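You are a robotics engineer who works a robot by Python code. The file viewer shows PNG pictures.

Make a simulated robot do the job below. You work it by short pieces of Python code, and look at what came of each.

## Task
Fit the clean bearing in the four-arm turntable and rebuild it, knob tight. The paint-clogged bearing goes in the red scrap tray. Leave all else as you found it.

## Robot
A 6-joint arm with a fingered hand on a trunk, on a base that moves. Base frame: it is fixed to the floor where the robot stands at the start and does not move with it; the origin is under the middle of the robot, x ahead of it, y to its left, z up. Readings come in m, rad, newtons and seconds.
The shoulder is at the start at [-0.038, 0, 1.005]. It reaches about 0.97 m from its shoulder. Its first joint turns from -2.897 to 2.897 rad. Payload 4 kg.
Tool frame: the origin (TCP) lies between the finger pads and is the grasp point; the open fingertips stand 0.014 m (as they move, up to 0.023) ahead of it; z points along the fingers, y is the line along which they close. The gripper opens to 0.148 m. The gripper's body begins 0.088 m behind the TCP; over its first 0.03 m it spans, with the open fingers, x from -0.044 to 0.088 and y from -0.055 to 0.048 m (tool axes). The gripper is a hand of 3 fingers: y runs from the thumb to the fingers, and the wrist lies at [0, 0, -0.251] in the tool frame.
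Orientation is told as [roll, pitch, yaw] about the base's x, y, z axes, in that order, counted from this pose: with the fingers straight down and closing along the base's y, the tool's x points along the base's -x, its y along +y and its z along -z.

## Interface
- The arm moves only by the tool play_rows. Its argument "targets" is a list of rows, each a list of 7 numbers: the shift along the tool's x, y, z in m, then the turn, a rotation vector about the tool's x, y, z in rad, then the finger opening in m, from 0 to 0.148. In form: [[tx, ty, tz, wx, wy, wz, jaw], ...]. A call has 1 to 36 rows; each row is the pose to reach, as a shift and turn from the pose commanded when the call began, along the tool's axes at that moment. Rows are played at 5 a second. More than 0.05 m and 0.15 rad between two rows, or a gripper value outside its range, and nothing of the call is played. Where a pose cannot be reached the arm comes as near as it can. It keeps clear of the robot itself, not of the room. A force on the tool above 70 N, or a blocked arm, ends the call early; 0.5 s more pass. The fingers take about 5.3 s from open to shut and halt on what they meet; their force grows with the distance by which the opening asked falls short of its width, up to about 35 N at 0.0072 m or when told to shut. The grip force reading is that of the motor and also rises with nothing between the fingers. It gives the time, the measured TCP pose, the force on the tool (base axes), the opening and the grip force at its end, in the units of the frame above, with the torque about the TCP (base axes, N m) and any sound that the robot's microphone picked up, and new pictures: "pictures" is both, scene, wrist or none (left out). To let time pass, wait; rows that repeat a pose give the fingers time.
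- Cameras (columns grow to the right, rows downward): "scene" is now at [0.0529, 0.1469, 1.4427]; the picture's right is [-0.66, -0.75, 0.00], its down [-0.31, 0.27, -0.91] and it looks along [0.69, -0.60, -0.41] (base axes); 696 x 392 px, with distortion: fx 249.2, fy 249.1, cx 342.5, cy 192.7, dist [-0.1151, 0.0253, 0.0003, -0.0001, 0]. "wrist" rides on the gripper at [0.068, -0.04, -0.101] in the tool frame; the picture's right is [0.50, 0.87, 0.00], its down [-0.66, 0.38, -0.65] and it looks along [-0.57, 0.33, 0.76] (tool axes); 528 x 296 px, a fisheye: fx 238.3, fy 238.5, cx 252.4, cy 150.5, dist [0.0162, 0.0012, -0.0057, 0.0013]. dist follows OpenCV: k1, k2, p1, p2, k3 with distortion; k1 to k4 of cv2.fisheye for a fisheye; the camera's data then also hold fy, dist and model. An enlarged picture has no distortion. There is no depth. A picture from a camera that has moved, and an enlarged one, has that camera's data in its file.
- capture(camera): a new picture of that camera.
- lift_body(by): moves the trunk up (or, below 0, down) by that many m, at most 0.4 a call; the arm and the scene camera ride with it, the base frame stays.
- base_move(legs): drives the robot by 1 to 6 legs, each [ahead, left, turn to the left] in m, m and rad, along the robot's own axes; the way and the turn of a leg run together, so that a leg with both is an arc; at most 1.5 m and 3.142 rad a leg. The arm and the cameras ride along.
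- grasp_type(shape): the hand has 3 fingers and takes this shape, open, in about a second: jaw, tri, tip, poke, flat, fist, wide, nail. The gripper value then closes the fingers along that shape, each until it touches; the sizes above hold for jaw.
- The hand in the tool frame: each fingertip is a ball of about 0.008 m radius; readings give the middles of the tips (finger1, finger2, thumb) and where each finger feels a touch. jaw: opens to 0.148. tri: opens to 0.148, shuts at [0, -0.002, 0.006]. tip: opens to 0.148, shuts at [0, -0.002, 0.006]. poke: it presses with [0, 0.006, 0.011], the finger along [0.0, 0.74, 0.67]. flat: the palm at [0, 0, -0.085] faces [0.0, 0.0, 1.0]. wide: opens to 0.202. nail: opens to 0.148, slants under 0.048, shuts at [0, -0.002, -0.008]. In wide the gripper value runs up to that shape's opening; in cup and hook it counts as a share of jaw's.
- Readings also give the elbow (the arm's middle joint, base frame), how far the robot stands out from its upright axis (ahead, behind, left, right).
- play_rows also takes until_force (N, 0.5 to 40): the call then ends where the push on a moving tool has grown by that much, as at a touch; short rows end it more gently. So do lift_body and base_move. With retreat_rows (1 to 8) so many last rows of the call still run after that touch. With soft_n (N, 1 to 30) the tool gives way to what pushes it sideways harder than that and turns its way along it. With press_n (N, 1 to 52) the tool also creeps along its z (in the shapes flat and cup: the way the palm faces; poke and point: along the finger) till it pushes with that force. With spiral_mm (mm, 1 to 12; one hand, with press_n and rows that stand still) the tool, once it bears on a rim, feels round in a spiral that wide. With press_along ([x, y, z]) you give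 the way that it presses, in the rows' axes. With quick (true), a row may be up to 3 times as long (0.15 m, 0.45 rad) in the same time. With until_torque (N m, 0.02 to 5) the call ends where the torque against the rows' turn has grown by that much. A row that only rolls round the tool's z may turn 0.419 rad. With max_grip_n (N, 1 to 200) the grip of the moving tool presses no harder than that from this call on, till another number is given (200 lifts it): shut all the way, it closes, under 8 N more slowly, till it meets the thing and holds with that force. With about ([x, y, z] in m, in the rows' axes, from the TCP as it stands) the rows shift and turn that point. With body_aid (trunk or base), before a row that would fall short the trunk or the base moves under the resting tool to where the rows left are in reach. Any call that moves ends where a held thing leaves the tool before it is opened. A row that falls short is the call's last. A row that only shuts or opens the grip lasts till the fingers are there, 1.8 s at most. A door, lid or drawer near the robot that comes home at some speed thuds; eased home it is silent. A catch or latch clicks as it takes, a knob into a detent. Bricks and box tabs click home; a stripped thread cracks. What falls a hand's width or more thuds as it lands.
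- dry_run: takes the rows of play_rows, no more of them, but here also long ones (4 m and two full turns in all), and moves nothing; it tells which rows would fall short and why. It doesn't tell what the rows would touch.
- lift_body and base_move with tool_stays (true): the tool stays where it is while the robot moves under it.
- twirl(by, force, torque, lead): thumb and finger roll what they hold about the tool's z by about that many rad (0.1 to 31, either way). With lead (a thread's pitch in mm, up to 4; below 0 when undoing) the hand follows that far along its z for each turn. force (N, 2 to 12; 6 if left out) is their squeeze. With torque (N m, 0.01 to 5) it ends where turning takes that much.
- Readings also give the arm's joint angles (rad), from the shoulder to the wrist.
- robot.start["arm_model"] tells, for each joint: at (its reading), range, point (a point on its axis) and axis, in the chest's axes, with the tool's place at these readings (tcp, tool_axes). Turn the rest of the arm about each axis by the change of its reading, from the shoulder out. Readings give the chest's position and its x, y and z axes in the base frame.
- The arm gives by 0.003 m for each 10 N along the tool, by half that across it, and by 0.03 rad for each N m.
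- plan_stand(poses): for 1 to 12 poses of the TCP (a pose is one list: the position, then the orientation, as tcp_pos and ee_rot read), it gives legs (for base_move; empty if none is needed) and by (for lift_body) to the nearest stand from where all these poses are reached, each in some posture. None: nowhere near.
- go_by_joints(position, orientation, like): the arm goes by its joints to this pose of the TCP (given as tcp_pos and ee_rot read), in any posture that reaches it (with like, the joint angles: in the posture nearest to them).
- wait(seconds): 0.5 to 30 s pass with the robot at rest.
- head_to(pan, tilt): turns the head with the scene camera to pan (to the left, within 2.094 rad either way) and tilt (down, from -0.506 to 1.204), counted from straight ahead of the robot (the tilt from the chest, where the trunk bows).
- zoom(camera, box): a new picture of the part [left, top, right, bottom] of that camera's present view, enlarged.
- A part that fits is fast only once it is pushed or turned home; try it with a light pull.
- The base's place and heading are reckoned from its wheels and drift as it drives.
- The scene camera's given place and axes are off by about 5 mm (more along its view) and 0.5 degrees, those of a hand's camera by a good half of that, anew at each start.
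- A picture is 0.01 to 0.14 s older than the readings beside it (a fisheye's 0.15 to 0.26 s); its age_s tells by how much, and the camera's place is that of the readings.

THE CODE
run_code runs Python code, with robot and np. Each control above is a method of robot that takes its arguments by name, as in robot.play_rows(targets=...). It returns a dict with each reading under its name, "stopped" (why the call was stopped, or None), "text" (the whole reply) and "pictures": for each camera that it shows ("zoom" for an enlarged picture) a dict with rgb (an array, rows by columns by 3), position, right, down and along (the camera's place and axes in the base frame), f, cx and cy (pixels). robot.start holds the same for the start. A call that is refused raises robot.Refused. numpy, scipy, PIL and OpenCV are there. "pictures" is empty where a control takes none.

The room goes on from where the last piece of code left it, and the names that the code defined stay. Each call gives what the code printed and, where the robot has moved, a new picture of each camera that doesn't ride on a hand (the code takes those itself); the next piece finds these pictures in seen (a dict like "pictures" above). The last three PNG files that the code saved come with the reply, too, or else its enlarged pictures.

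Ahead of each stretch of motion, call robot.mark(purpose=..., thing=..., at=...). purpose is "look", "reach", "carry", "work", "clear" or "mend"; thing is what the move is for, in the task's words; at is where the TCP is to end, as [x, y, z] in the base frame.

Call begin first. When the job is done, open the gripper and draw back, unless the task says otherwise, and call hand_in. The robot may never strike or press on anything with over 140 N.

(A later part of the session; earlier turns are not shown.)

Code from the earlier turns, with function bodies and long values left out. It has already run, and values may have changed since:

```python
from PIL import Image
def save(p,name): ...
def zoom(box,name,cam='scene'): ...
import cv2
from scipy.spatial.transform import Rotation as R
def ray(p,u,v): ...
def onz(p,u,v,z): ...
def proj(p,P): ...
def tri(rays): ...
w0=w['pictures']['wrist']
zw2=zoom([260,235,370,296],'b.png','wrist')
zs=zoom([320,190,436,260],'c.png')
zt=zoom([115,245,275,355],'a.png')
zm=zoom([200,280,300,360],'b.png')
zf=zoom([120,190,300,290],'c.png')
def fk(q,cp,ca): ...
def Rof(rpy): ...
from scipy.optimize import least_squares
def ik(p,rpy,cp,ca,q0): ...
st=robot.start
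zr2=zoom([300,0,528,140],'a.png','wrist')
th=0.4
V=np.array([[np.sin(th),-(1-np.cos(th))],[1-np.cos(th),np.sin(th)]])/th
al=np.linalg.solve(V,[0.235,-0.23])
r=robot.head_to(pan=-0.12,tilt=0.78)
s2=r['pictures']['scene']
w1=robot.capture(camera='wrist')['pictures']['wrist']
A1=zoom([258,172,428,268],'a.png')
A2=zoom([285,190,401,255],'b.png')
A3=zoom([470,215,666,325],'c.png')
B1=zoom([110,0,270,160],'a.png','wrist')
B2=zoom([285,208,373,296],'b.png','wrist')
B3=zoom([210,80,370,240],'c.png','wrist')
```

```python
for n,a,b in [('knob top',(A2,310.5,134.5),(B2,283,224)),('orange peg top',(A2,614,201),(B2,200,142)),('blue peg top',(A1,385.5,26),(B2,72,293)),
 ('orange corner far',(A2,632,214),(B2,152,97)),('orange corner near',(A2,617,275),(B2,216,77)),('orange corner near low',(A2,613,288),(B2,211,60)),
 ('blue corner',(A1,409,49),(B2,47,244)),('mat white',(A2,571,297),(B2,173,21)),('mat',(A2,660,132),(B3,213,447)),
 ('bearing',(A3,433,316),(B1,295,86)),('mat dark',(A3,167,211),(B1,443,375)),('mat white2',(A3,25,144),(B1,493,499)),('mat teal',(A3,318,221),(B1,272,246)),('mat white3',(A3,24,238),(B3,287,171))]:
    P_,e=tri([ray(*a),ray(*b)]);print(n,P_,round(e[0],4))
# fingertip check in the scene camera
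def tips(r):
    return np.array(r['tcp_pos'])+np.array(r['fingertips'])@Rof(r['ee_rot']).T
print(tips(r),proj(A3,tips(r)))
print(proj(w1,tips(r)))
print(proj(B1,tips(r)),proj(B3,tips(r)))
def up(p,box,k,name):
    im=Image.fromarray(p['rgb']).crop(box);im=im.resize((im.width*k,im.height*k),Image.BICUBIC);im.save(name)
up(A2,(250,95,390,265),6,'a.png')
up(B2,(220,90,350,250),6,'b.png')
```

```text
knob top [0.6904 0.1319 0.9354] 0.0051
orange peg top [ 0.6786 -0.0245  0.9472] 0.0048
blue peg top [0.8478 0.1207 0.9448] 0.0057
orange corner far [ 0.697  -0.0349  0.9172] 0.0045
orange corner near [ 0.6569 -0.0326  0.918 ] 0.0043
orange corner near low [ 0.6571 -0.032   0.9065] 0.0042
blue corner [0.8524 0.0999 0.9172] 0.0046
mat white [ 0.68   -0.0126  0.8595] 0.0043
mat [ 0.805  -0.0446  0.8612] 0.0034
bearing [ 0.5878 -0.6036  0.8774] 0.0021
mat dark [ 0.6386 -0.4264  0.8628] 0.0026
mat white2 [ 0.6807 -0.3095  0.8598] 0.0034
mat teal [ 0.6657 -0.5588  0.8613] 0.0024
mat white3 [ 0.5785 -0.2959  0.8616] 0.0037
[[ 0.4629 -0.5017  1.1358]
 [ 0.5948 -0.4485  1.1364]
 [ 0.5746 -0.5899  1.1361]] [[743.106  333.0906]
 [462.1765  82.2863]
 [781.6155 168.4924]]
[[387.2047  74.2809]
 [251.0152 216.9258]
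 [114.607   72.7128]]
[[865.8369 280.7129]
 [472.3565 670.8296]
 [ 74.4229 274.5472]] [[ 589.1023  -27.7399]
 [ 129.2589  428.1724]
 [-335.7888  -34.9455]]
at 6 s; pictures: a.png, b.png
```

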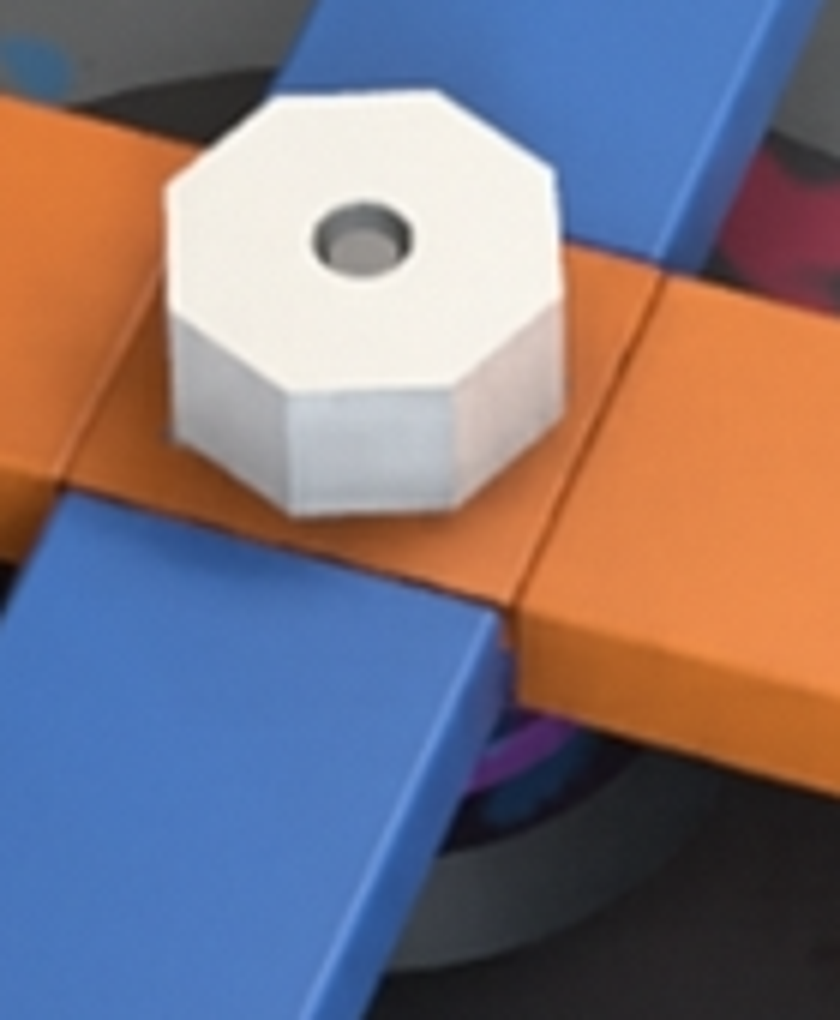

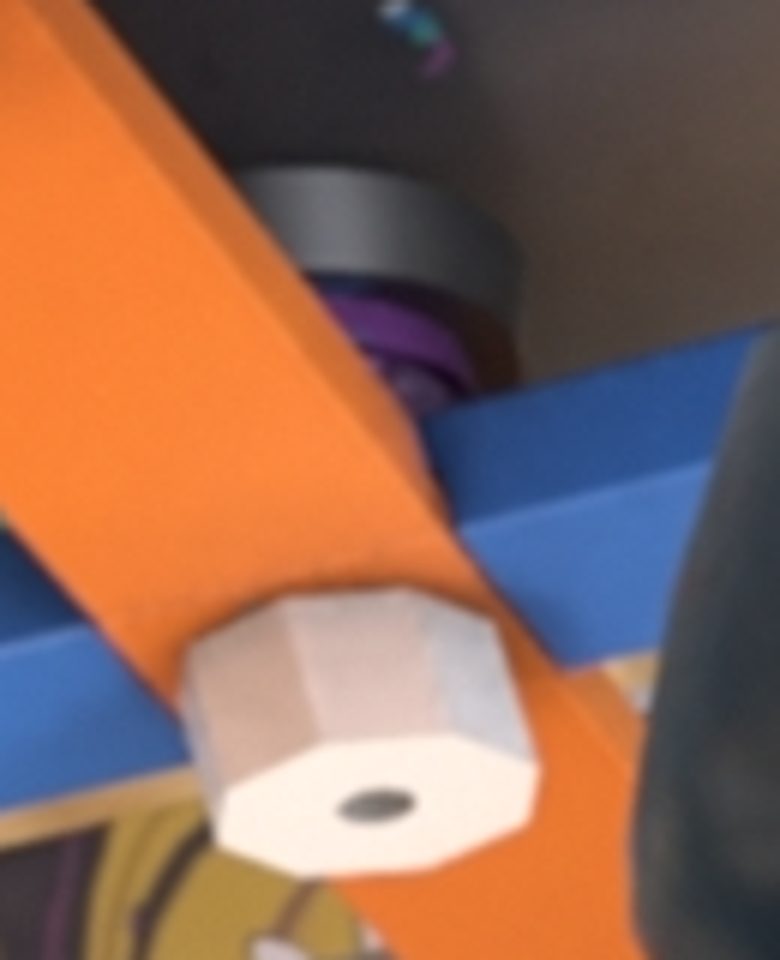

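```python
def c2(u,v,box=(250,95),k=6): return ((u+.5)/k-.5+box[0],(v+.5)/k-.5+box[1])
vt=[(275,97),(437,90),(556,170),(561,296),(455,386),(288,391),(168,311),(166,187)]
Kv=np.array([onz(A2,*c2(*q),0.935) for q in vt]);kc=Kv.mean(0);print(kc,np.linalg.norm(Kv-kc,axis=1),np.degrees(np.arctan2(*(Kv-kc)[:,1::-1].T)))
def drop(p,P0,uv):
    o,d=ray(p,*uv);Pp,_=tri([(o,d),(P0,np.array([0,0,1.]))]);return P0[2]-Pp[2]
print('knob h',drop(A2,Kv[4],c2(457,511)),drop(A2,Kv[5],c2(293,517)))
zt_=0.917
print('arm th',drop(A2,onz(A2,*c2(517,606),zt_),c2(519,700)))
O=np.array([onz(A2,*q,zt_) for q in [(632,214),(617,275),(12,107),(44,56)]]);print('orange',O)
Bq=np.array([onz(A1,*q,zt_) for q in [(409,49),(366,41),(209,353),(265,366)]]);print('blue',Bq)
print('lap',np.array([onz(A2,*c2(*q),zt_) for q in [(55,485),(512,603),(665,272),(70,492),(497,612)]]))
F1=zoom([55,45,155,165],'a.png','wrist')
F2=zoom([345,45,445,165],'b.png','wrist')
F3=zoom([206,190,296,280],'c.png','wrist')
```

```text
[0.6841 0.1311 0.935 ] [0.0181 0.0181 0.0182 0.018  0.018  0.0178 0.0182 0.018 ] [  41.3529   -4.2999  -49.0144  -95.0632 -138.375   175.5194  131.2405
   86.1392]
knob h 0.01658971657792907 0.016728936088159396
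arm th 0.012885397077911587
orange [[ 0.6914 -0.0351  0.917 ]
 [ 0.6524 -0.033   0.917 ]
 [ 0.6751  0.2957  0.917 ]
 [ 0.7148  0.2945  0.917 ]]
blue [[0.8459 0.0993 0.917 ]
 [0.846  0.1385 0.917 ]
 [0.5186 0.1617 0.917 ]
 [0.5195 0.1227 0.917 ]]
lap [[0.6653 0.1534 0.917 ]
 [0.6634 0.1122 0.917 ]
 [0.7023 0.1091 0.917 ]
 [0.6649 0.1519 0.917 ]
 [0.6621 0.1131 0.917 ]]
at 6 s; pictures: a.png, b.png, c.png
```

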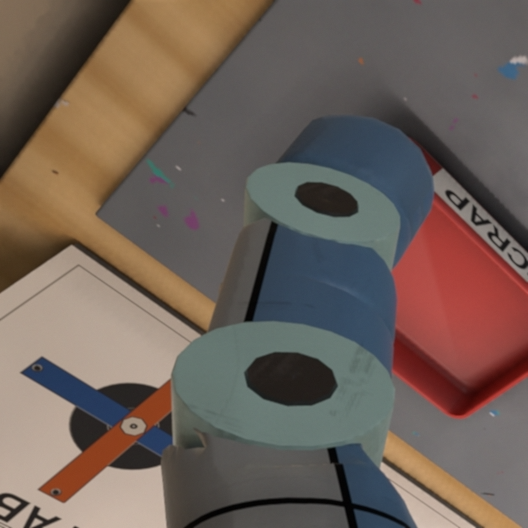

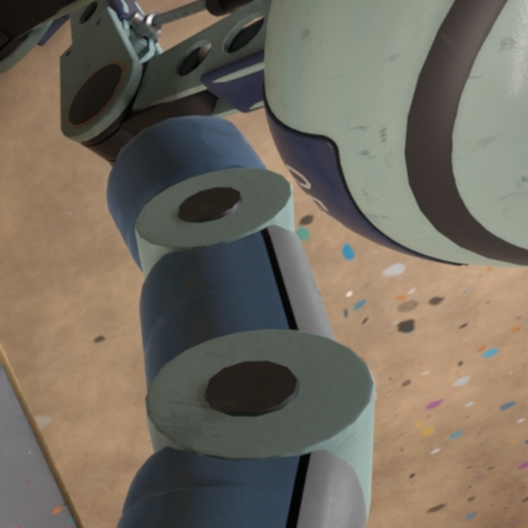

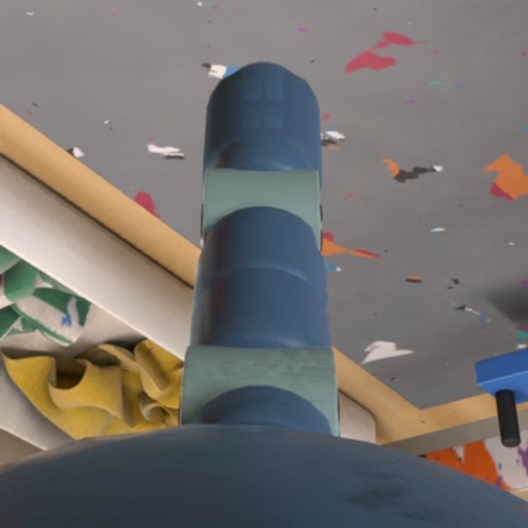

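```python
from scipy.spatial.transform import Slerp
from scipy.ndimage import gaussian_filter1d
last=r;LOG=[]
def show(r):
    print('t',r['time_s'],'stop',r['stopped'],'\n pos',r['tcp_pos'],'rot',r['ee_rot'],'F',r['contact_force'],'T',r['ft_torque'],'\n w',r['width'],'gf',r['gripper_force'],'tips',r['fingertips'],'\n q',r['joint angles'])
    known=('time_s','tcp_pos','ee_rot','contact_force','ft_torque','width','gripper_force','shape','fingertips','joint angles','elbow','trunk travel','robot x','stands out','chest','head pan')
    for l in r['text'].split('\n'):
        if not l.startswith(known): print('  >',l)
def mkrows(poses,p0=None,Ra=None):
    p0=np.array(last['tcp_pos']) if p0 is None else p0
    Ra=Rof(last['ee_rot']) if Ra is None else Ra
    return [[float(x) for x in np.r_[Ra.T@(np.array(p)-p0),R.from_matrix(Ra.T@Rof(e)).as_rotvec(),j]] for p,e,j in poses]
def plan(way,j0,step=0.04,rstep=0.12,blend=0.02,p0=None,e0=None,nmin=3):
    # way: [(pos,rpy,jaw)], smooth path with eased ends
    p0=last['tcp_pos'] if p0 is None else p0; e0=last['ee_rot'] if e0 is None else e0
    W=np.array([np.r_[p0,e0,j0]]+[np.r_[p,e,j] for p,e,j in way])
    d=np.maximum(np.linalg.norm(np.diff(W[:,:3],axis=0),axis=1),np.linalg.norm(np.diff(W[:,3:6],axis=0),axis=1)*step/rstep)+1e-6
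    s=np.r_[0,np.cumsum(d)];N=2000;ss=np.linspace(0,s[-1],N)
    X=np.stack([np.interp(ss,s,W[:,k]) for k in range(7)],1)
    if len(way)>1 and blend>0:
        Xp=np.vstack([2*X[0]-X[:0:-1],X,2*X[-1]-X[-2::-1]])
        X=gaussian_filter1d(Xp,blend/s[-1]*N,axis=0)[N-1:2*N-1]
    n=nmin
    while True:
        k=np.arange(n);v=np.minimum(1,np.minimum(k+1,n-k)/3.0)
        if s[-1]/v.sum()*v.max()<=step: break
        n+=1
    u=np.cumsum(v)/v.sum()*s[-1]
    Y=np.stack([np.interp(u,ss,X[:,k]) for k in range(7)],1);Y[-1]=W[-1]
    return [(y[:3],y[3:6],float(np.clip(y[6],0,0.148))) for y in Y]
def play(rows,**kw):
    global last
    r=robot.play_rows(targets=rows,**kw);last=r;LOG.append(r);show(r);return r
robot.mark(purpose='reach',thing='knob of the four-arm turntable',at=[0.688,0.131,0.94])
last=robot.grasp_type(shape='tip');show(last)
YK=-0.464
pl=plan([([0.68,0.09,1.06],[0,0,YK],0.065),([0.688,0.131,1.0],[0,0,YK],0.06)],0.148)
rows=mkrows(pl);print(len(rows));print(robot.dry_run(targets=rows)['text'])
```

```text
t 7.1 stop None 
 pos [0.544, -0.5135, 1.1424] rot [0.001, 0.001, 0.387] F [0.0, -0.5, -0.5] T [0.0, 0.01, -0.01] 
 w 0.1481 gf 0.1 tips [[0.0706, 0.0415, 0.0067], [-0.0716, 0.041, 0.006], [0.0005, -0.0823, 0.0062]] 
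 q [1.175, 0.093, 0.0, 1.738, 0.147, 1.257, -2.787]
20
every row is in reach
fingertips at the last pose, as now bent (base frame): [[0.642, 0.2, 0.993], [0.769, 0.137, 0.993], [0.651, 0.059, 0.993]]
at 7 s; pictures: scene
```

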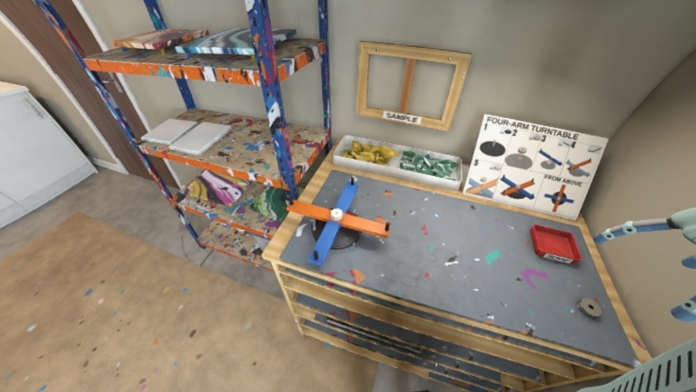

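```python
r=play(rows)
def wz(box,name=None,cam='wrist'):
    global last
    q=robot.zoom(camera=cam,box=box);z=q['pictures']['zoom']
    z['tcp']=np.array(last['tcp_pos']);z['rot']=np.array(last['ee_rot']);z['tips']=np.array(last['fingertips'])
    if name: save(z,name)
    return z
def wc(name=None):
    q=robot.capture(camera='wrist');z=q['pictures']['wrist']
    z['tcp']=np.array(last['tcp_pos']);z['rot']=np.array(last['ee_rot']);z['tips']=np.array(last['fingertips'])
    if name: save(z,name)
    return z
w2=wc('a.png')
C1=wz([150,60,356,266],'b.png')
C2=wz([258,150,428,268],'c.png','scene')
print({k:v for k,v in C1.items() if k!='rgb'},{k:v for k,v in C2.items() if k!='rgb'})
print(robot.capture(camera='wrist')['text'])
```

```text
t 11.5 stop None 
 pos [0.6876, 0.1323, 0.9979] rot [-0.003, -0.001, -0.466] F [0.6, 0.4, -0.4] T [0.0, -0.02, -0.06] 
 w 0.0589 gf 0.1 tips [[0.0328, 0.0194, 0.0063], [-0.0333, 0.0187, 0.0056], [0.0001, -0.0375, 0.0054]] 
 q [-0.279, 0.571, 0.0, 1.285, -0.047, 1.141, -0.422]
  > joints allow a turn about the tool's z of: [3.316, -2.443]
{'position': array([0.6091, 0.1282, 1.1005]), 'right': array([-0.0585,  0.9983, -0.0016]), 'down': array([0.7543, 0.0452, 0.6549]), 'along': array([ 0.6538,  0.0371, -0.7557]), 'f': 527.2, 'cx': 262.1, 'cy': 227.9, 'age_s': 0.188, 'tcp': array([0.6876, 0.1323, 0.9979]), 'rot': array([-0.003, -0.001, -0.466]), 'tips': array([[ 0.0328,  0.0194,  0.0063],
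       [-0.0333,  0.0187,  0.0056],
       [ 0.0001, -0.0375,  0.0054]])} {'position': array([ 0.2125, -0.017 ,  1.5083]), 'right': array([ 0.2654, -0.9642,  0.0001]), 'down': array([-0.6776, -0.1865, -0.7114]), 'along': array([ 0.6859,  0.1887, -0.7028]), 'f': 804.7, 'cx': 346.2, 'cy': 140.2, 'age_s': 0.036, 'tcp': array([0.6876, 0.1323, 0.9979]), 'rot': array([-0.003, -0.001, -0.466]), 'tips': array([[ 0.0328,  0.0194,  0.0063],
       [-0.0333,  0.0187,  0.0056],
       [ 0.0001, -0.0375,  0.0054]])}
taken
at 12 s; pictures: scene, a.png, b.png, c.png
```

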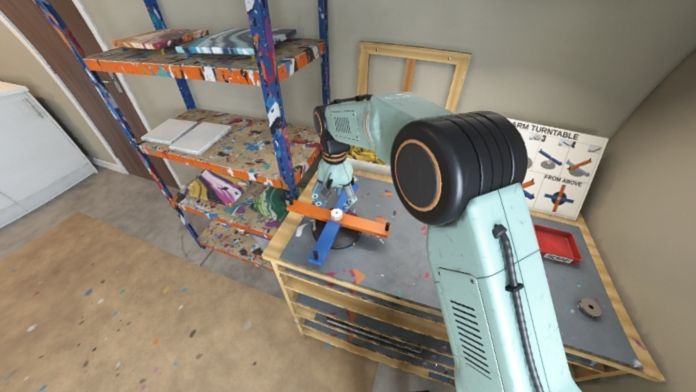

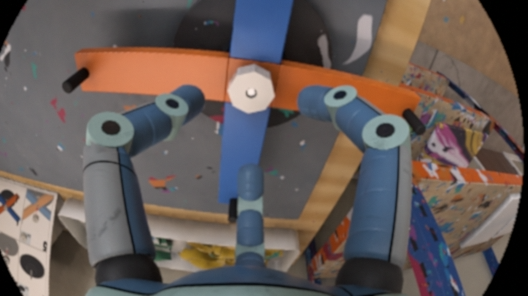

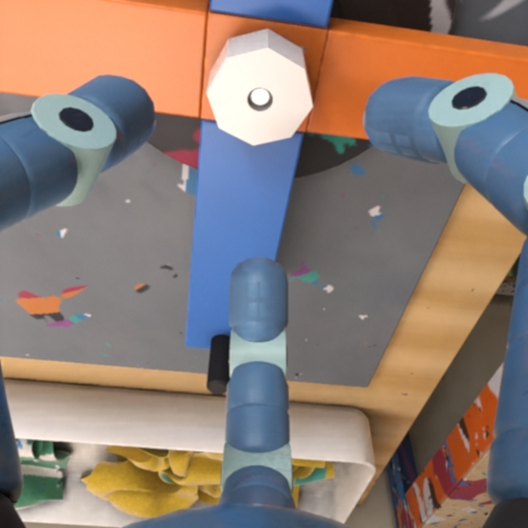

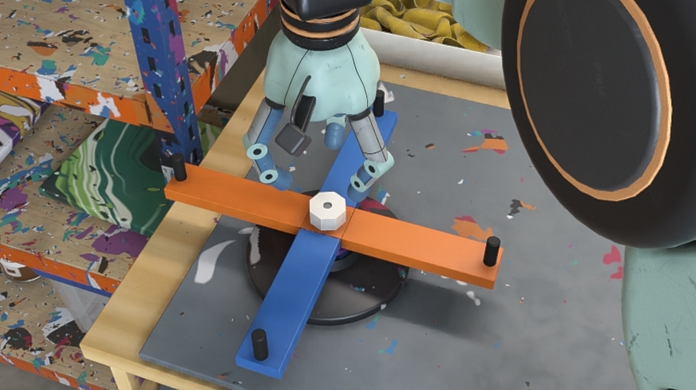

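```python
D1=wz([40,0,200,160],'a.png');D2=wz([270,0,400,130]);D3=wz([140,110,250,220]);D4=wz([250,110,360,220]);D5=wz([206,45,296,135],'c.png')
def overlay(p,name,pts=(),circ=(),k=1):
    im=np.ascontiguousarray(p['rgb']).copy()
    if k>1: im=cv2.resize(im,None,fx=k,fy=k,interpolation=cv2.INTER_CUBIC)
    for P_ in pts:
        uv=np.atleast_2d(proj(p,P_))
        for u,v in uv: cv2.circle(im,(int(round((u+.5)*k-.5)),int(round((v+.5)*k-.5))),1,(0,255,0),-1)
    Image.fromarray(im).save(name)
def ball(p,c,rad,n=40):
    d=c-p['position'];d/=np.linalg.norm(d);a=np.cross(d,[0,0,1.]);a/=np.linalg.norm(a);b=np.cross(d,a)
    t=np.linspace(0,2*np.pi,n,endpoint=False);return c+rad*(np.outer(np.cos(t),a)+np.outer(np.sin(t),b))
def ring(c,rad,n=60):
    t=np.linspace(0,2*np.pi,n,endpoint=False);return np.array(c)+rad*np.stack([np.cos(t),np.sin(t),0*t],1)
overlay(C1,'b.png',[ball(C1,c,0.008) for c in tips(last)],k=2)
print(onz(C1,260,98,0.935),tri([ray(C1,260,98),ray(A2,310.5,134.5)]),tri([ray(C1,260,98),ray(B2,283,224)]))
```

```text
[0.6936 0.1322 0.935 ] (array([0.7019, 0.1343, 0.9157]), [np.float64(0.002222174446698382), np.float64(0.0022221744466981415)]) (array([0.6932, 0.132 , 0.9382]), [np.float64(0.0011487154134924454), np.float64(0.0011487154134927362)])
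at 12 s; pictures: a.png, c.png, b.png
```

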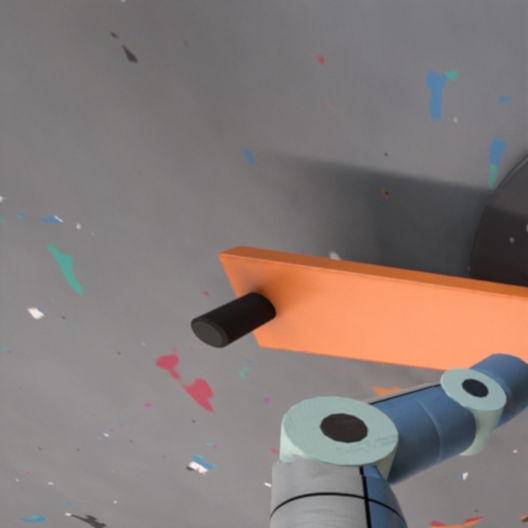

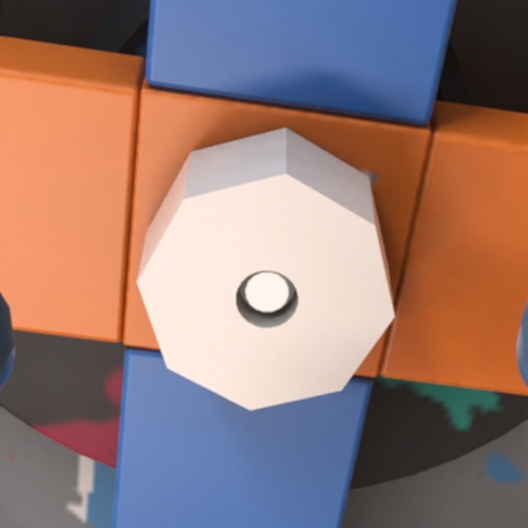

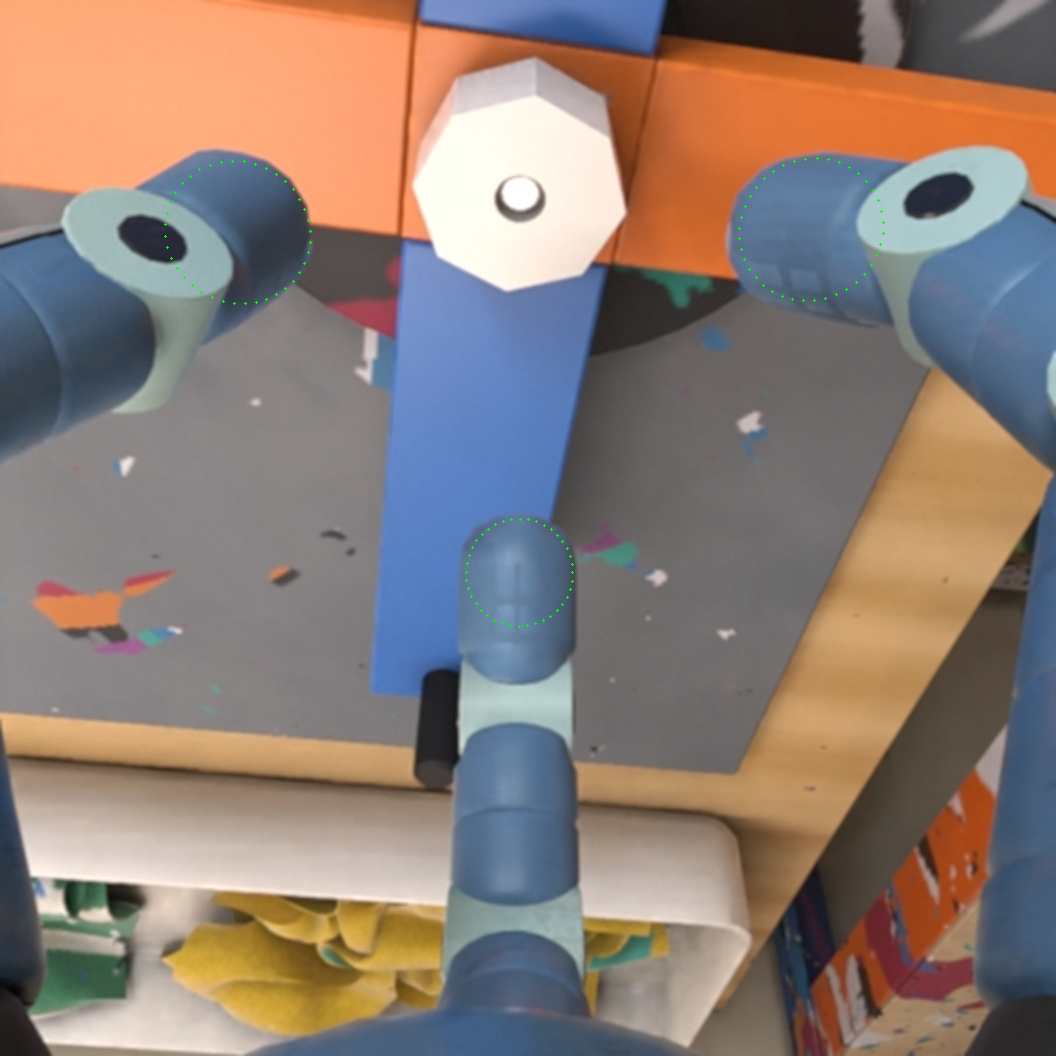

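```python
GX0,GX1,GY0,GY1,RES=0.46,1.0,-0.72,0.30,0.0005
gx=np.arange(GX0,GX1,RES);gy=np.arange(GY0,GY1,RES)
def ortho(p,z,xs=gx,ys=gy):
    X,Y=np.meshgrid(xs,ys,indexing='ij');Pp=np.stack([X,Y,np.full_like(X,z)],-1)-p['position']
    dz=Pp@p['along'];u=(Pp@p['right'])/dz*p['f']+p['cx'];v=(Pp@p['down'])/dz*p['f']+p['cy']
    h,w_=p['rgb'].shape[:2];m=(dz>0)&(u>0)&(u<w_-1)&(v>0)&(v<h-1)
    return cv2.remap(p['rgb'],u.astype('f4'),v.astype('f4'),cv2.INTER_LINEAR),m
def feat(im):
    f=np.log(im.astype('f4')+10);f=cv2.GaussianBlur(f,(0,0),1.5);bg=np.log(cv2.medianBlur(im,61).astype('f4')+10);return f-bg,bg
ZM=0.86
views={'A1':A1,'A2':A2,'A3':A3,'C2':C2,'B1':B1,'B2':B2,'B3':B3,'F1':F1,'F3':F3,'D1':D1,'D2':D2,'D3':D3,'D4':D4,'zm':zm,'zt':zt,'zs':zs,'zf':zf,'zw2':zw2}
grp={'A1':'s2','A2':'s2','A3':'s2','C2':'s2','B1':'w1','B2':'w1','B3':'w1','F1':'w1','F3':'w1','D1':'w2','D2':'w2','D3':'w2','D4':'w2','zm':'s0','zt':'s0','zs':'s0','zf':'s0','zw2':'w0'}
OR={}
def prep(n):
    im,m=ortho(views[n],ZM);f,bg=feat(im)
    grey=(np.ptp(bg,axis=2)<0.25)&m
    OR[n]=(f,cv2.erode(grey.astype('u1'),np.ones((45,45),'u1'))>0)
for n in views: prep(n)
def match(a,b,H=18,S=36):
    fa,ma=OR[a];fb,mb=OR[b];m=ma&mb
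    if m.sum()<100: return []
    e=np.linalg.norm(fa,axis=2);e=cv2.GaussianBlur(e,(0,0),3)
    pk=(e==cv2.dilate(e,np.ones((31,31),'u1')))&(e>0.12)&m
    out=[]
    for i,j in zip(*np.nonzero(pk)):
        if min(i,j)<H+S or i>=len(gx)-H-S or j>=len(gy)-H-S: continue
        c=cv2.matchTemplate(fb[i-H-S:i+H+S+1,j-H-S:j+H+S+1],fa[i-H:i+H+1,j-H:j+H+1],cv2.TM_CCOEFF_NORMED)
        k=np.unravel_index(c.argmax(),c.shape)
        if c[k]<0.88 or min(k)==0 or max(k)==2*S: continue
        sub=lambda l,m_,r_:0.5*(l-r_)/(l-2*m_+r_)
        di=k[0]-S+sub(*c[k[0]-1:k[0]+2,k[1]]);dj=k[1]-S+sub(*c[k[0],k[1]-1:k[1]+2])
        Pa=np.array([gx[i],gy[j],ZM]);Pb=Pa+[di*RES,dj*RES,0]
        out.append((a,proj(views[a],Pa),b,proj(views[b],Pb),Pb-Pa))
    return out
M=[]
ns=list(views)
for i,a in enumerate(ns):
    for b in ns[i+1:]:
        if grp[a]!=grp[b]:
            o=match(a,b);M+=o
            if o: print(a,b,len(o),np.median([x[4] for x in o],0)[:2])
print(len(M))
```

```text
A1 B2 2 [0.0145 0.0036]
A1 B3 11 [0.0129 0.0025]
A1 F3 8 [0.0139 0.0025]
A1 D1 5 [0.0079 0.0009]
A1 D2 2 [0.0077 0.003 ]
A1 D3 5 [ 0.0129 -0.0007]
A1 D4 3 [0.0153 0.0015]
A1 zm 8 [0.0064 0.0029]
A1 zt 22 [0.0058 0.0029]
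A1 zf 17 [0.0048 0.003 ]
A1 zw2 1 [ 0.0165 -0.0033]
A2 B2 3 [0.0139 0.0041]
A2 B3 6 [0.0142 0.0028]
A2 F3 6 [0.0143 0.0028]
A2 D3 4 [ 0.0128 -0.0003]
A2 D4 1 [0.0139 0.0021]
A2 zm 2 [0.0097 0.0009]
A2 zt 9 [0.006  0.0028]
A2 zf 7 [0.0053 0.0031]
A3 B1 16 [0.0059 0.0009]
A3 B3 12 [0.0063 0.0033]
A3 F1 2 [ 0.0061 -0.0033]
A3 zs 28 [-0.0001  0.0075]
C2 B2 2 [0.0145 0.0035]
C2 B3 10 [0.014  0.0024]
C2 F3 7 [0.0146 0.0023]
C2 D1 4 [ 0.0074 -0.0001]
C2 D2 1 [0.005  0.0022]
C2 D3 5 [ 0.0131 -0.0009]
C2 zm 7 [0.0068 0.0023]
C2 zt 13 [0.0062 0.0026]
C2 zf 8 [0.0055 0.0027]
C2 zw2 1 [ 0.0163 -0.0052]
B1 zs 15 [-0.0065  0.0072]
B2 D1 1 [-0.0029 -0.0055]
B2 D3 1 [-0.0023 -0.0041]
B2 D4 1 [-0.0015 -0.0033]
B2 zm 3 [-0.0057 -0.0032]
B2 zt 6 [-0.0064 -0.0019]
B2 zf 4 [-0.0081 -0.0013]
B2 zw2 5 [ 0.0068 -0.008 ]
B3 D1 11 [-0.0033 -0.0028]
B3 D3 2 [-0.002  -0.0033]
B3 zm 9 [-0.0043 -0.0025]
B3 zt 17 [-0.006 -0.   ]
B3 zs 8 [-0.005   0.0034]
B3 zf 17 [-0.0077  0.0007]
B3 zw2 12 [ 0.007  -0.0076]
F3 D1 6 [-0.0035 -0.0029]
F3 D3 3 [-0.002  -0.0034]
F3 zt 9 [-0.0079  0.0005]
F3 zf 13 [-0.0085  0.0012]
D1 zm 5 [-0.0018  0.0019]
D1 zt 11 [-0.0033  0.0031]
D1 zf 12 [-0.0041  0.004 ]
D1 zw2 4 [ 0.0096 -0.003 ]
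D2 zt 1 [ 0.0078 -0.002 ]
D3 zt 5 [-0.0061  0.0034]
D3 zf 5 [-0.0067  0.0035]
D4 zm 1 [-0.0063  0.0015]
D4 zt 3 [-0.0068  0.0015]
D4 zf 3 [-0.0073  0.0016]
zm zw2 14 [ 0.0115 -0.0045]
zt zw2 12 [ 0.0117 -0.0047]
zf zw2 5 [ 0.0123 -0.0058]
462
at 12 s; pictures: none, as the robot has not moved
```

```python
def corr(p,x,drift=None,ex=None):
    A=np.stack([p['right'],p['down'],p['along']],1);A=R.from_matrix(A).as_matrix()
    o=p['position']+A@x[:3];A=A@R.from_rotvec(x[3:6]).as_matrix()
    if ex is not None: o=o+ex[:3];A=R.from_rotvec(ex[3:]).as_matrix()@A
    if drift is not None:
        Rz=R.from_rotvec([0,0,drift[2]]).as_matrix();o=Rz@o+[drift[0],drift[1],0];A=Rz@A
    q=dict(p);q.update(position=o,right=A[:,0],down=A[:,1],along=A[:,2]);return q
def onzv(p,uv,z):
    uv=np.atleast_2d(uv);d=p['along']+np.outer((uv[:,0]-p['cx'])/p['f'],p['right'])+np.outer((uv[:,1]-p['cy'])/p['f'],p['down'])
    return p['position']+d*((z-p['position'][2])/d[:,2])[:,None]
views['D5']=D5;grp['D5']='w2';views['C1']=C1;grp['C1']='w2'
PTS={'knob':[('A2',310.5,134.5),('B2',282.5,223.7),('D5',267,298),('zt',368.5,141)],
     'opeg':[('A2',614,201),('B2',200,142),('D1',208,333)],
     'ocorner':[('A2',617,275),('B2',216,77),('D1',219,254)],
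     'ocorner2':[('A2',632,214),('B2',152,97),('D1',259,346)],
     'bearing':[('A3',433,316),('B1',295,86),('zs',416.5,214)]}
T2=tips(last);tipobs=proj(C1,T2)+np.array([[-2.5,0],[-1.5,0],[-2,-1]])
def cams(x): return {n:corr(views[n],x[:6] if grp[n][0]=='s' else x[6:12],x[12:15] if grp[n][1]=='0' else None) for n in views}
def bafit(x0):
    pairs={}
    for a,ua,b,ub,_ in M: pairs.setdefault((a,b),[]).append(np.r_[ua,ub])
    pairs={k:np.array(v) for k,v in pairs.items()}
    def res(x):
        c=cams(x);o=[]
        for (a,b),u in pairs.items(): o.append(((onzv(c[a],u[:,:2],x[15])-onzv(c[b],u[:,2:],x[15]))[:,:2]).ravel()/0.0008)
        for n,l in PTS.items(): o.append(np.array(tri([ray(c[a],u,v) for a,u,v in l])[1])/0.0005)
        o.append((proj(c['C1'],T2)-tipobs).ravel()/2.0)
        o.append(x[:15]/np.r_[.005,.005,.008,.009,.009,.009,.003,.003,.004,.005,.005,.005,.01,.01,.02])
        return np.concatenate(o)
    s=least_squares(res,x0,loss='soft_l1',x_scale=0.001);print(s.x,'\nmed',np.median(np.abs(s.fun))*0.8,'mm; tail',s.fun[-37:-15]);return s.x
X=bafit(np.r_[np.zeros(15),0.86])
c=cams(X)
for n,l in PTS.items(): print(n,*tri([ray(c[a],u,v) for a,u,v in l])[:1])
```

```text
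[-0.0008  0.0005 -0.0008  0.0123  0.0033  0.0007 -0.0001  0.0005 -0.003
 -0.0016  0.     -0.0082 -0.0044  0.0018  0.0029  0.8649] 
med 0.18802320415589602 mm; tail [ 0.9112  0.5057  0.4253  1.0702  0.7297  0.4709  0.2678  1.3562  1.7653
  1.7897  0.3367  0.4078  0.6671  0.1602  0.1305  0.1121  0.2045  0.539
  0.6974 -1.7018  3.3504 -0.1156]
knob [0.691  0.1315 0.9403]
opeg [ 0.6793 -0.0248  0.9524]
ocorner [ 0.6589 -0.0322  0.922 ]
ocorner2 [ 0.6982 -0.035   0.9225]
bearing [ 0.591  -0.6043  0.8807]
at 12 s; pictures: none, as the robot has not moved
```

```python
robot.mark(purpose='reach',thing='knob',at=[0.6915,0.1315,0.939])
r=play(mkrows(plan([([0.6915,0.1315,0.939],[0,0,YK],0.05)],0.06,step=0.02)))
E1=wz([170,60,334,224],'a.png');E2=wz([206,100,296,190],'b.png');E3=wz([285,180,401,245],'c.png','scene')
E4=wz([40,0,200,160]);E5=wz([300,0,460,160]);E6=wz([150,150,350,270])
overlay(corr(E1,X[6:12]),'a.png',[ball(E1,c,0.008) for c in tips(last)]+[ring([0.691,0.1315,0.9403],0.018),ring([0.691,0.1315,0.9403],0.0043)],k=2)
```

```text
t 12.7 stop None 
 pos [0.6911, 0.1303, 0.942] rot [0.001, -0.002, -0.464] F [0.1, 0.4, 4.3] T [0.07, -0.05, 0.01] 
 w 0.0491 gf 0.0 tips [[0.0273, 0.0162, 0.0067], [-0.0283, 0.0159, 0.0061], [-0.0007, -0.0337, 0.0054]] 
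 q [-0.271, 0.637, 0.0, 1.339, -0.047, 1.018, -0.428]
  > touch: [[0.0275, 0.0165, 0.0149], [-0.0288, 0.0151, 0.0144], -]
  > joints allow a turn about the tool's z of: [3.316, -2.443]
at 13 s; pictures: scene, b.png, c.png, a.png
```

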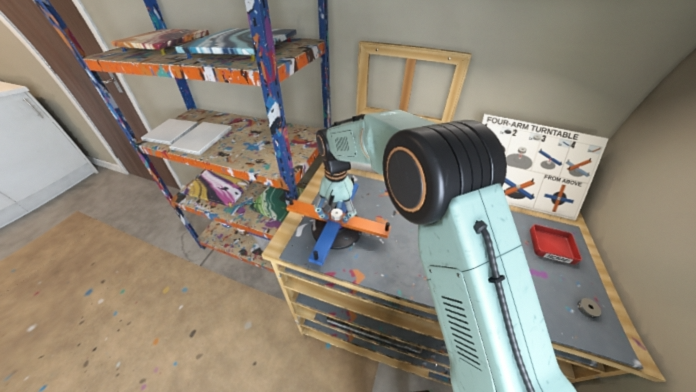

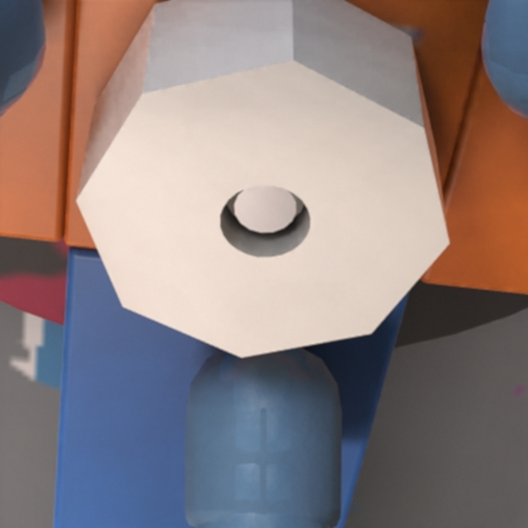

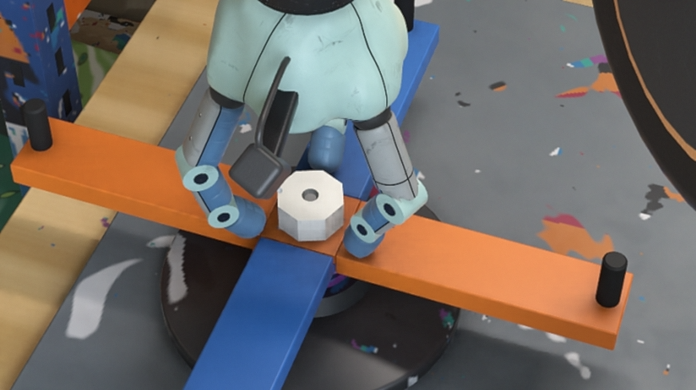

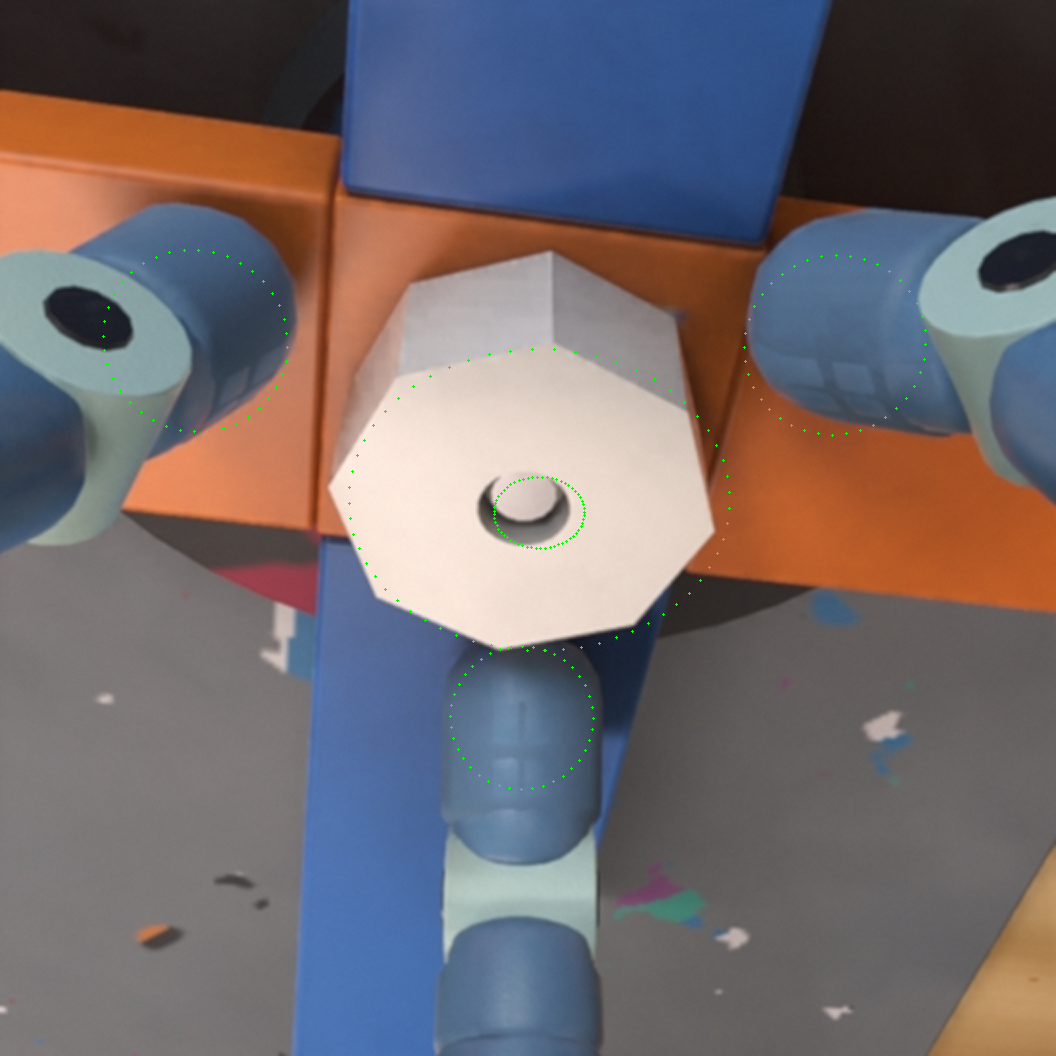

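```python
def campose(p):
    A=np.stack([p['right'],p['down'],p['along']],1);return np.array(p['position']),R.from_matrix(A).as_matrix()
for p,t,e in [(w0,st['tcp_pos'],st['ee_rot']),(zr2,[0.1755, -0.3843, 1.1415],[0,.001,.001]),(w1,[0.544, -0.5135, 1.1424],[.001,.001,.387]),(w1,[0.5433, -0.5131, 1.1421],[.001,.001,.387]),(C1,C1['tcp'],C1['rot']),(D5,C1['tcp'],C1['rot']),(E1,E1['tcp'],E1['rot']),(E6,E1['tcp'],E1['rot']),(wc(),E1['tcp'],E1['rot'])]:
    o,A=campose(p);Rt=Rof(e);print(o,Rt.T@(o-t),R.from_matrix(Rt.T@A).as_rotvec())
G1=wz([170,60,334,224]);G2=wz([206,100,296,190],'b.png')
overlay(G1,'a.png',[ball(G1,c,0.008) for c in tips(last)],k=2)
print(tri([ray(D5,267,298),ray(E2,265,221)]))
```

```text
[ 0.106  -0.4238  1.1426] [ 0.0699 -0.0389 -0.1014] [-0.6448 -0.3759  1.0012]
[ 0.1061 -0.4236  1.2425] [ 0.0695 -0.0392 -0.1009] [-0.6451 -0.3746  1.0008]
[ 0.4939 -0.5766  1.2431] [ 0.0703 -0.0394 -0.1007] [-0.6451 -0.3745  1.0001]
[ 0.4939 -0.5766  1.2431] [ 0.0698 -0.0401 -0.101 ] [-0.6451 -0.3745  1.0001]
[0.6091 0.1282 1.1005] [ 0.0682 -0.0392 -0.1026] [-0.648  -0.372   1.0003]
[0.6091 0.1282 1.1005] [ 0.0682 -0.0392 -0.1026] [-0.648  -0.372   1.0003]
[0.6105 0.1258 1.0428] [ 0.0699 -0.04   -0.101 ] [-0.6472 -0.3706  1.0004]
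[0.6105 0.1258 1.0428] [ 0.0699 -0.04   -0.101 ] [-0.6472 -0.3706  1.0004]
[0.6105 0.1258 1.0428] [ 0.0699 -0.04   -0.101 ] [-0.6472 -0.3706  1.0004]
(array([0.694 , 0.1313, 0.9349]), [np.float64(0.0008809914700556411), np.float64(0.0008809914700556068)])
at 13 s; pictures: b.png, a.png
```

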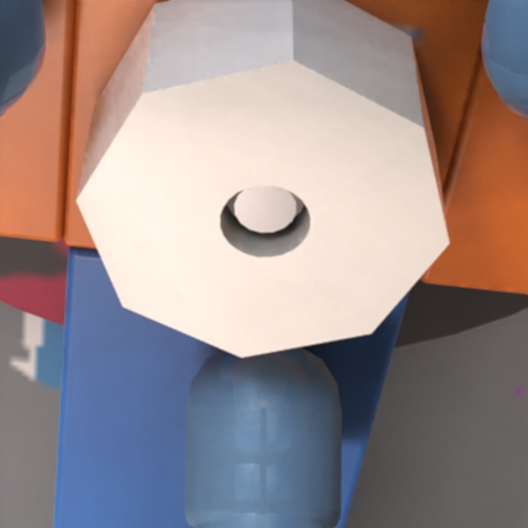

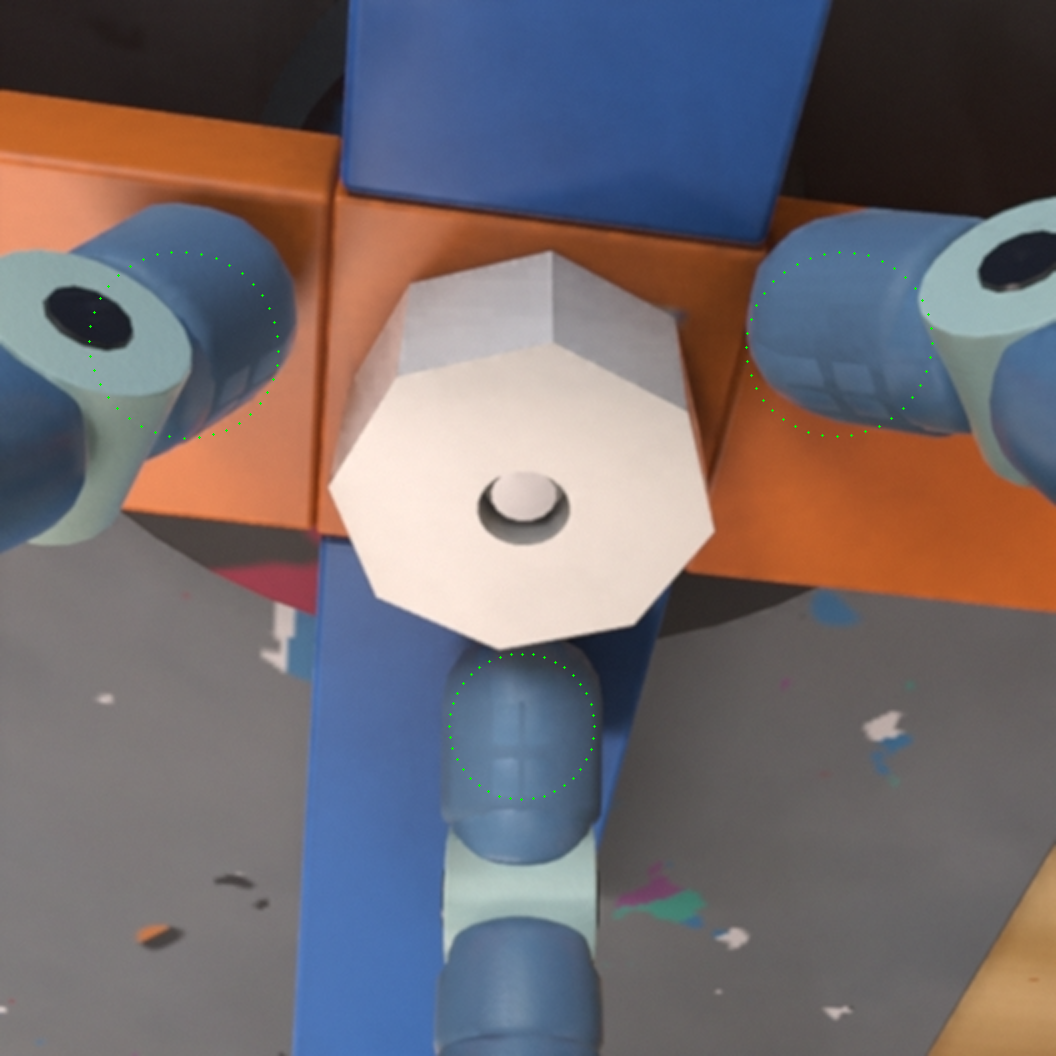

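```python
CAMT=np.array([0.0699,-0.0395,-0.101]);CAMR=R.from_rotvec([-0.6458,-0.3738,1.0005]).as_matrix()
def toolpose(p):
    o,A=campose(p);Rt=A@CAMR.T;return o-Rt@CAMT,Rt
def intool(p,x=None):
    q=dict(p);q.update(position=CAMT.copy(),right=CAMR[:,0],down=CAMR[:,1],along=CAMR[:,2]);return corr(q,X[6:12] if x is None else x)
for n,p in [('E1',E1),('E4',E4),('E5',E5),('E6',E6)]:
    views[n]=p;grp[n]='w3';prep(n)
    for a in ns: M+=match(a,n,S=40)
views['E2']=E2;grp['E2']='w3'
PTS['knob'].append(('E2',265,221))
PTS['lap1']=[('A2',)+c2(497,612),('D5',147,81),('E1',171,91)]
PTS['lap2']=[('A2',)+c2(70,492),('D5',433,124),('E1',382,121)]
print(len(M))
tipE=(np.array([[840,316],[521,700],[199,309]])+.5)/2-.5
EX={'w1':16,'w2':22,'w3':28,'w0':34}
def cams(x): return {n:corr(views[n],x[:6] if grp[n][0]=='s' else x[6:12],x[12:15] if grp[n][1]=='0' else None,x[EX[grp[n]]:EX[grp[n]]+6] if grp[n] in EX else None) for n in views}
def bafit(x0):
    pairs={}
    for a,ua,b,ub,_ in M: pairs.setdefault((a,b),[]).append(np.r_[ua,ub])
    pairs={k:np.array(v) for k,v in pairs.items()}
    def res(x):
        c=cams(x);o=[]
        for (a,b),u in pairs.items(): o.append(((onzv(c[a],u[:,:2],x[15])-onzv(c[b],u[:,2:],x[15]))[:,:2]).ravel()/0.0006)
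        for n,l in PTS.items():
            P_,e=tri([ray(c[a],u,v) for a,u,v in l]);o.append(np.array(e)/0.0005)
            if n[:3]=='lap': o.append([(P_[2]-0.9273-x[30])/0.0007])
        o.append((proj(intool(E1,x[6:12]),E1['tips'])-tipE).ravel()/3.0)
        o.append(x[:15]/np.r_[.005,.005,.008,.009,.009,.009,.003,.003,.004,.005,.005,.005,.01,.01,.02])
        o.append(x[16:]/np.tile([.0007]*3+[.0015]*3,len(EX)))
        return np.concatenate(o)
    s=least_squares(res,x0,loss='soft_l1',x_scale=0.001,max_nfev=40);print(s.x[:16],'\n',s.x[16:].reshape(-1,6),'\nmed',np.median(np.abs(s.fun))*0.6);return s.x
X=bafit(np.r_[X[:16],np.zeros(24)])
c=cams(X)
for n,l in PTS.items(): P_,e=tri([ray(c[a],u,v) for a,u,v in l]);print(n,P_,np.array(e))
q=intool(E2)
for zz in (-0.003,-0.002,-0.001,0):
    Kv=np.array([onz(q,u,v,zz) for u,v in [(294,61),(422,127),(449,243),(372,334),(243,357),(123,307),(77,200),(141,94)]]);print(zz,Kv.mean(0),np.linalg.norm(Kv-Kv.mean(0),axis=1).mean(), np.linalg.norm(onz(q,220,221,zz)-onz(q,311,221,zz)))
q=intool(E1);print('blue width',np.linalg.norm(onz(q,171,91,.0147)-onz(q,382,121,.0147)))
```

```text
597
[ 0.     -0.0019 -0.0009  0.0118  0.0037  0.001  -0.0002  0.0029 -0.004
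 -0.0018  0.0003 -0.0082 -0.0022  0.0012  0.0035  0.8694] 
 [[-0.0003  0.0009 -0.0002  0.0006  0.0005 -0.0003]
 [-0.0014 -0.0011  0.0007 -0.0018  0.0004  0.0006]
 [ 0.0005  0.0003 -0.0004 -0.0013 -0.0005 -0.0005]
 [-0.0005 -0.0002  0.0001  0.0022  0.0008  0.0006]] 
med 0.1393036605192577
knob [0.6904 0.13   0.9445] [0.0004 0.0002 0.0001 0.0005 0.0001]
opeg [ 0.6788 -0.0255  0.9564] [0.0004 0.0002 0.0002]
ocorner [ 0.6585 -0.0328  0.9262] [0.0006 0.0009 0.0009]
ocorner2 [ 0.6976 -0.0357  0.9267] [0.0002 0.0002 0.0004]
bearing [ 0.5906 -0.6021  0.8853] [0.     0.0001 0.    ]
lap1 [0.6681 0.112  0.9271] [0.0001 0.0002 0.0002]
lap2 [0.6718 0.1515 0.9261] [0.0006 0.0006 0.0002]
-0.003 [ 0.0005 -0.0006 -0.003 ] 0.017979684196395812 0.008692486271899287
-0.002 [-0.0002 -0.0002 -0.002 ] 0.018154319887640817 0.008776915916611016
-0.001 [-0.0009  0.0002 -0.001 ] 0.01832895557888583 0.008861345561322752
0 [-0.0015  0.0005  0.    ] 0.018503591270130834 0.008945775206034488
blue width 0.03949023097162028
at 13 s; pictures: none, as the robot has not moved
```

```python
robot.mark(purpose='work',thing='knob',at=[0.6908,0.130,0.946])
r=play([[0,0,-0.003,0,0,0,0.042]])
last=robot.twirl(by=-6.28,force=10,torque=1.0,lead=-2.0);show(last)
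G2=wz([206,90,296,180],'a.png');G3=wz([258,172,428,268],'b.png','scene');G1=wc('c.png')
```

```text
t 13.5 stop None 
 pos [0.6912, 0.1308, 0.9422] rot [-0.001, -0.002, -0.464] F [0.8, 1.0, 0.0] T [0.02, 0.0, 0.0] 
 w 0.0402 gf 6.2 tips [[0.0191, 0.0108, 0.0026], [-0.0185, 0.011, 0.0027], [0.0002, -0.0218, 0.0027]] 
 q [-0.271, 0.637, 0.0, 1.337, -0.049, 1.021, -0.426]
  > touch: [[0.015, 0.0082, 0.0031], [-0.0136, 0.0065, 0.0036], [-0.0007, -0.0169, 0.0033]]
  > joints allow a turn about the tool's z of: [3.316, -2.443]
t 43.8 stop None 
 pos [0.6892, 0.1312, 0.9446] rot [0.007, 0.004, -0.466] F [0.3, -0.6, 0.1] T [-0.01, 0.0, 0.02] 
 w 0.0481 gf 0.1 tips [[0.0279, 0.0155, 0.0057], [-0.0266, 0.0158, 0.0064], [-0.0006, -0.0315, 0.0044]] 
 q [-0.271, 0.628, 0.0, 1.344, -0.04, 1.018, -0.429]
  > mean force: [0.48, -0.19, 0.24]
  > fingers rolled: -6.283
  > strokes: 4
at 44 s; pictures: scene, a.png, b.png, c.png
```

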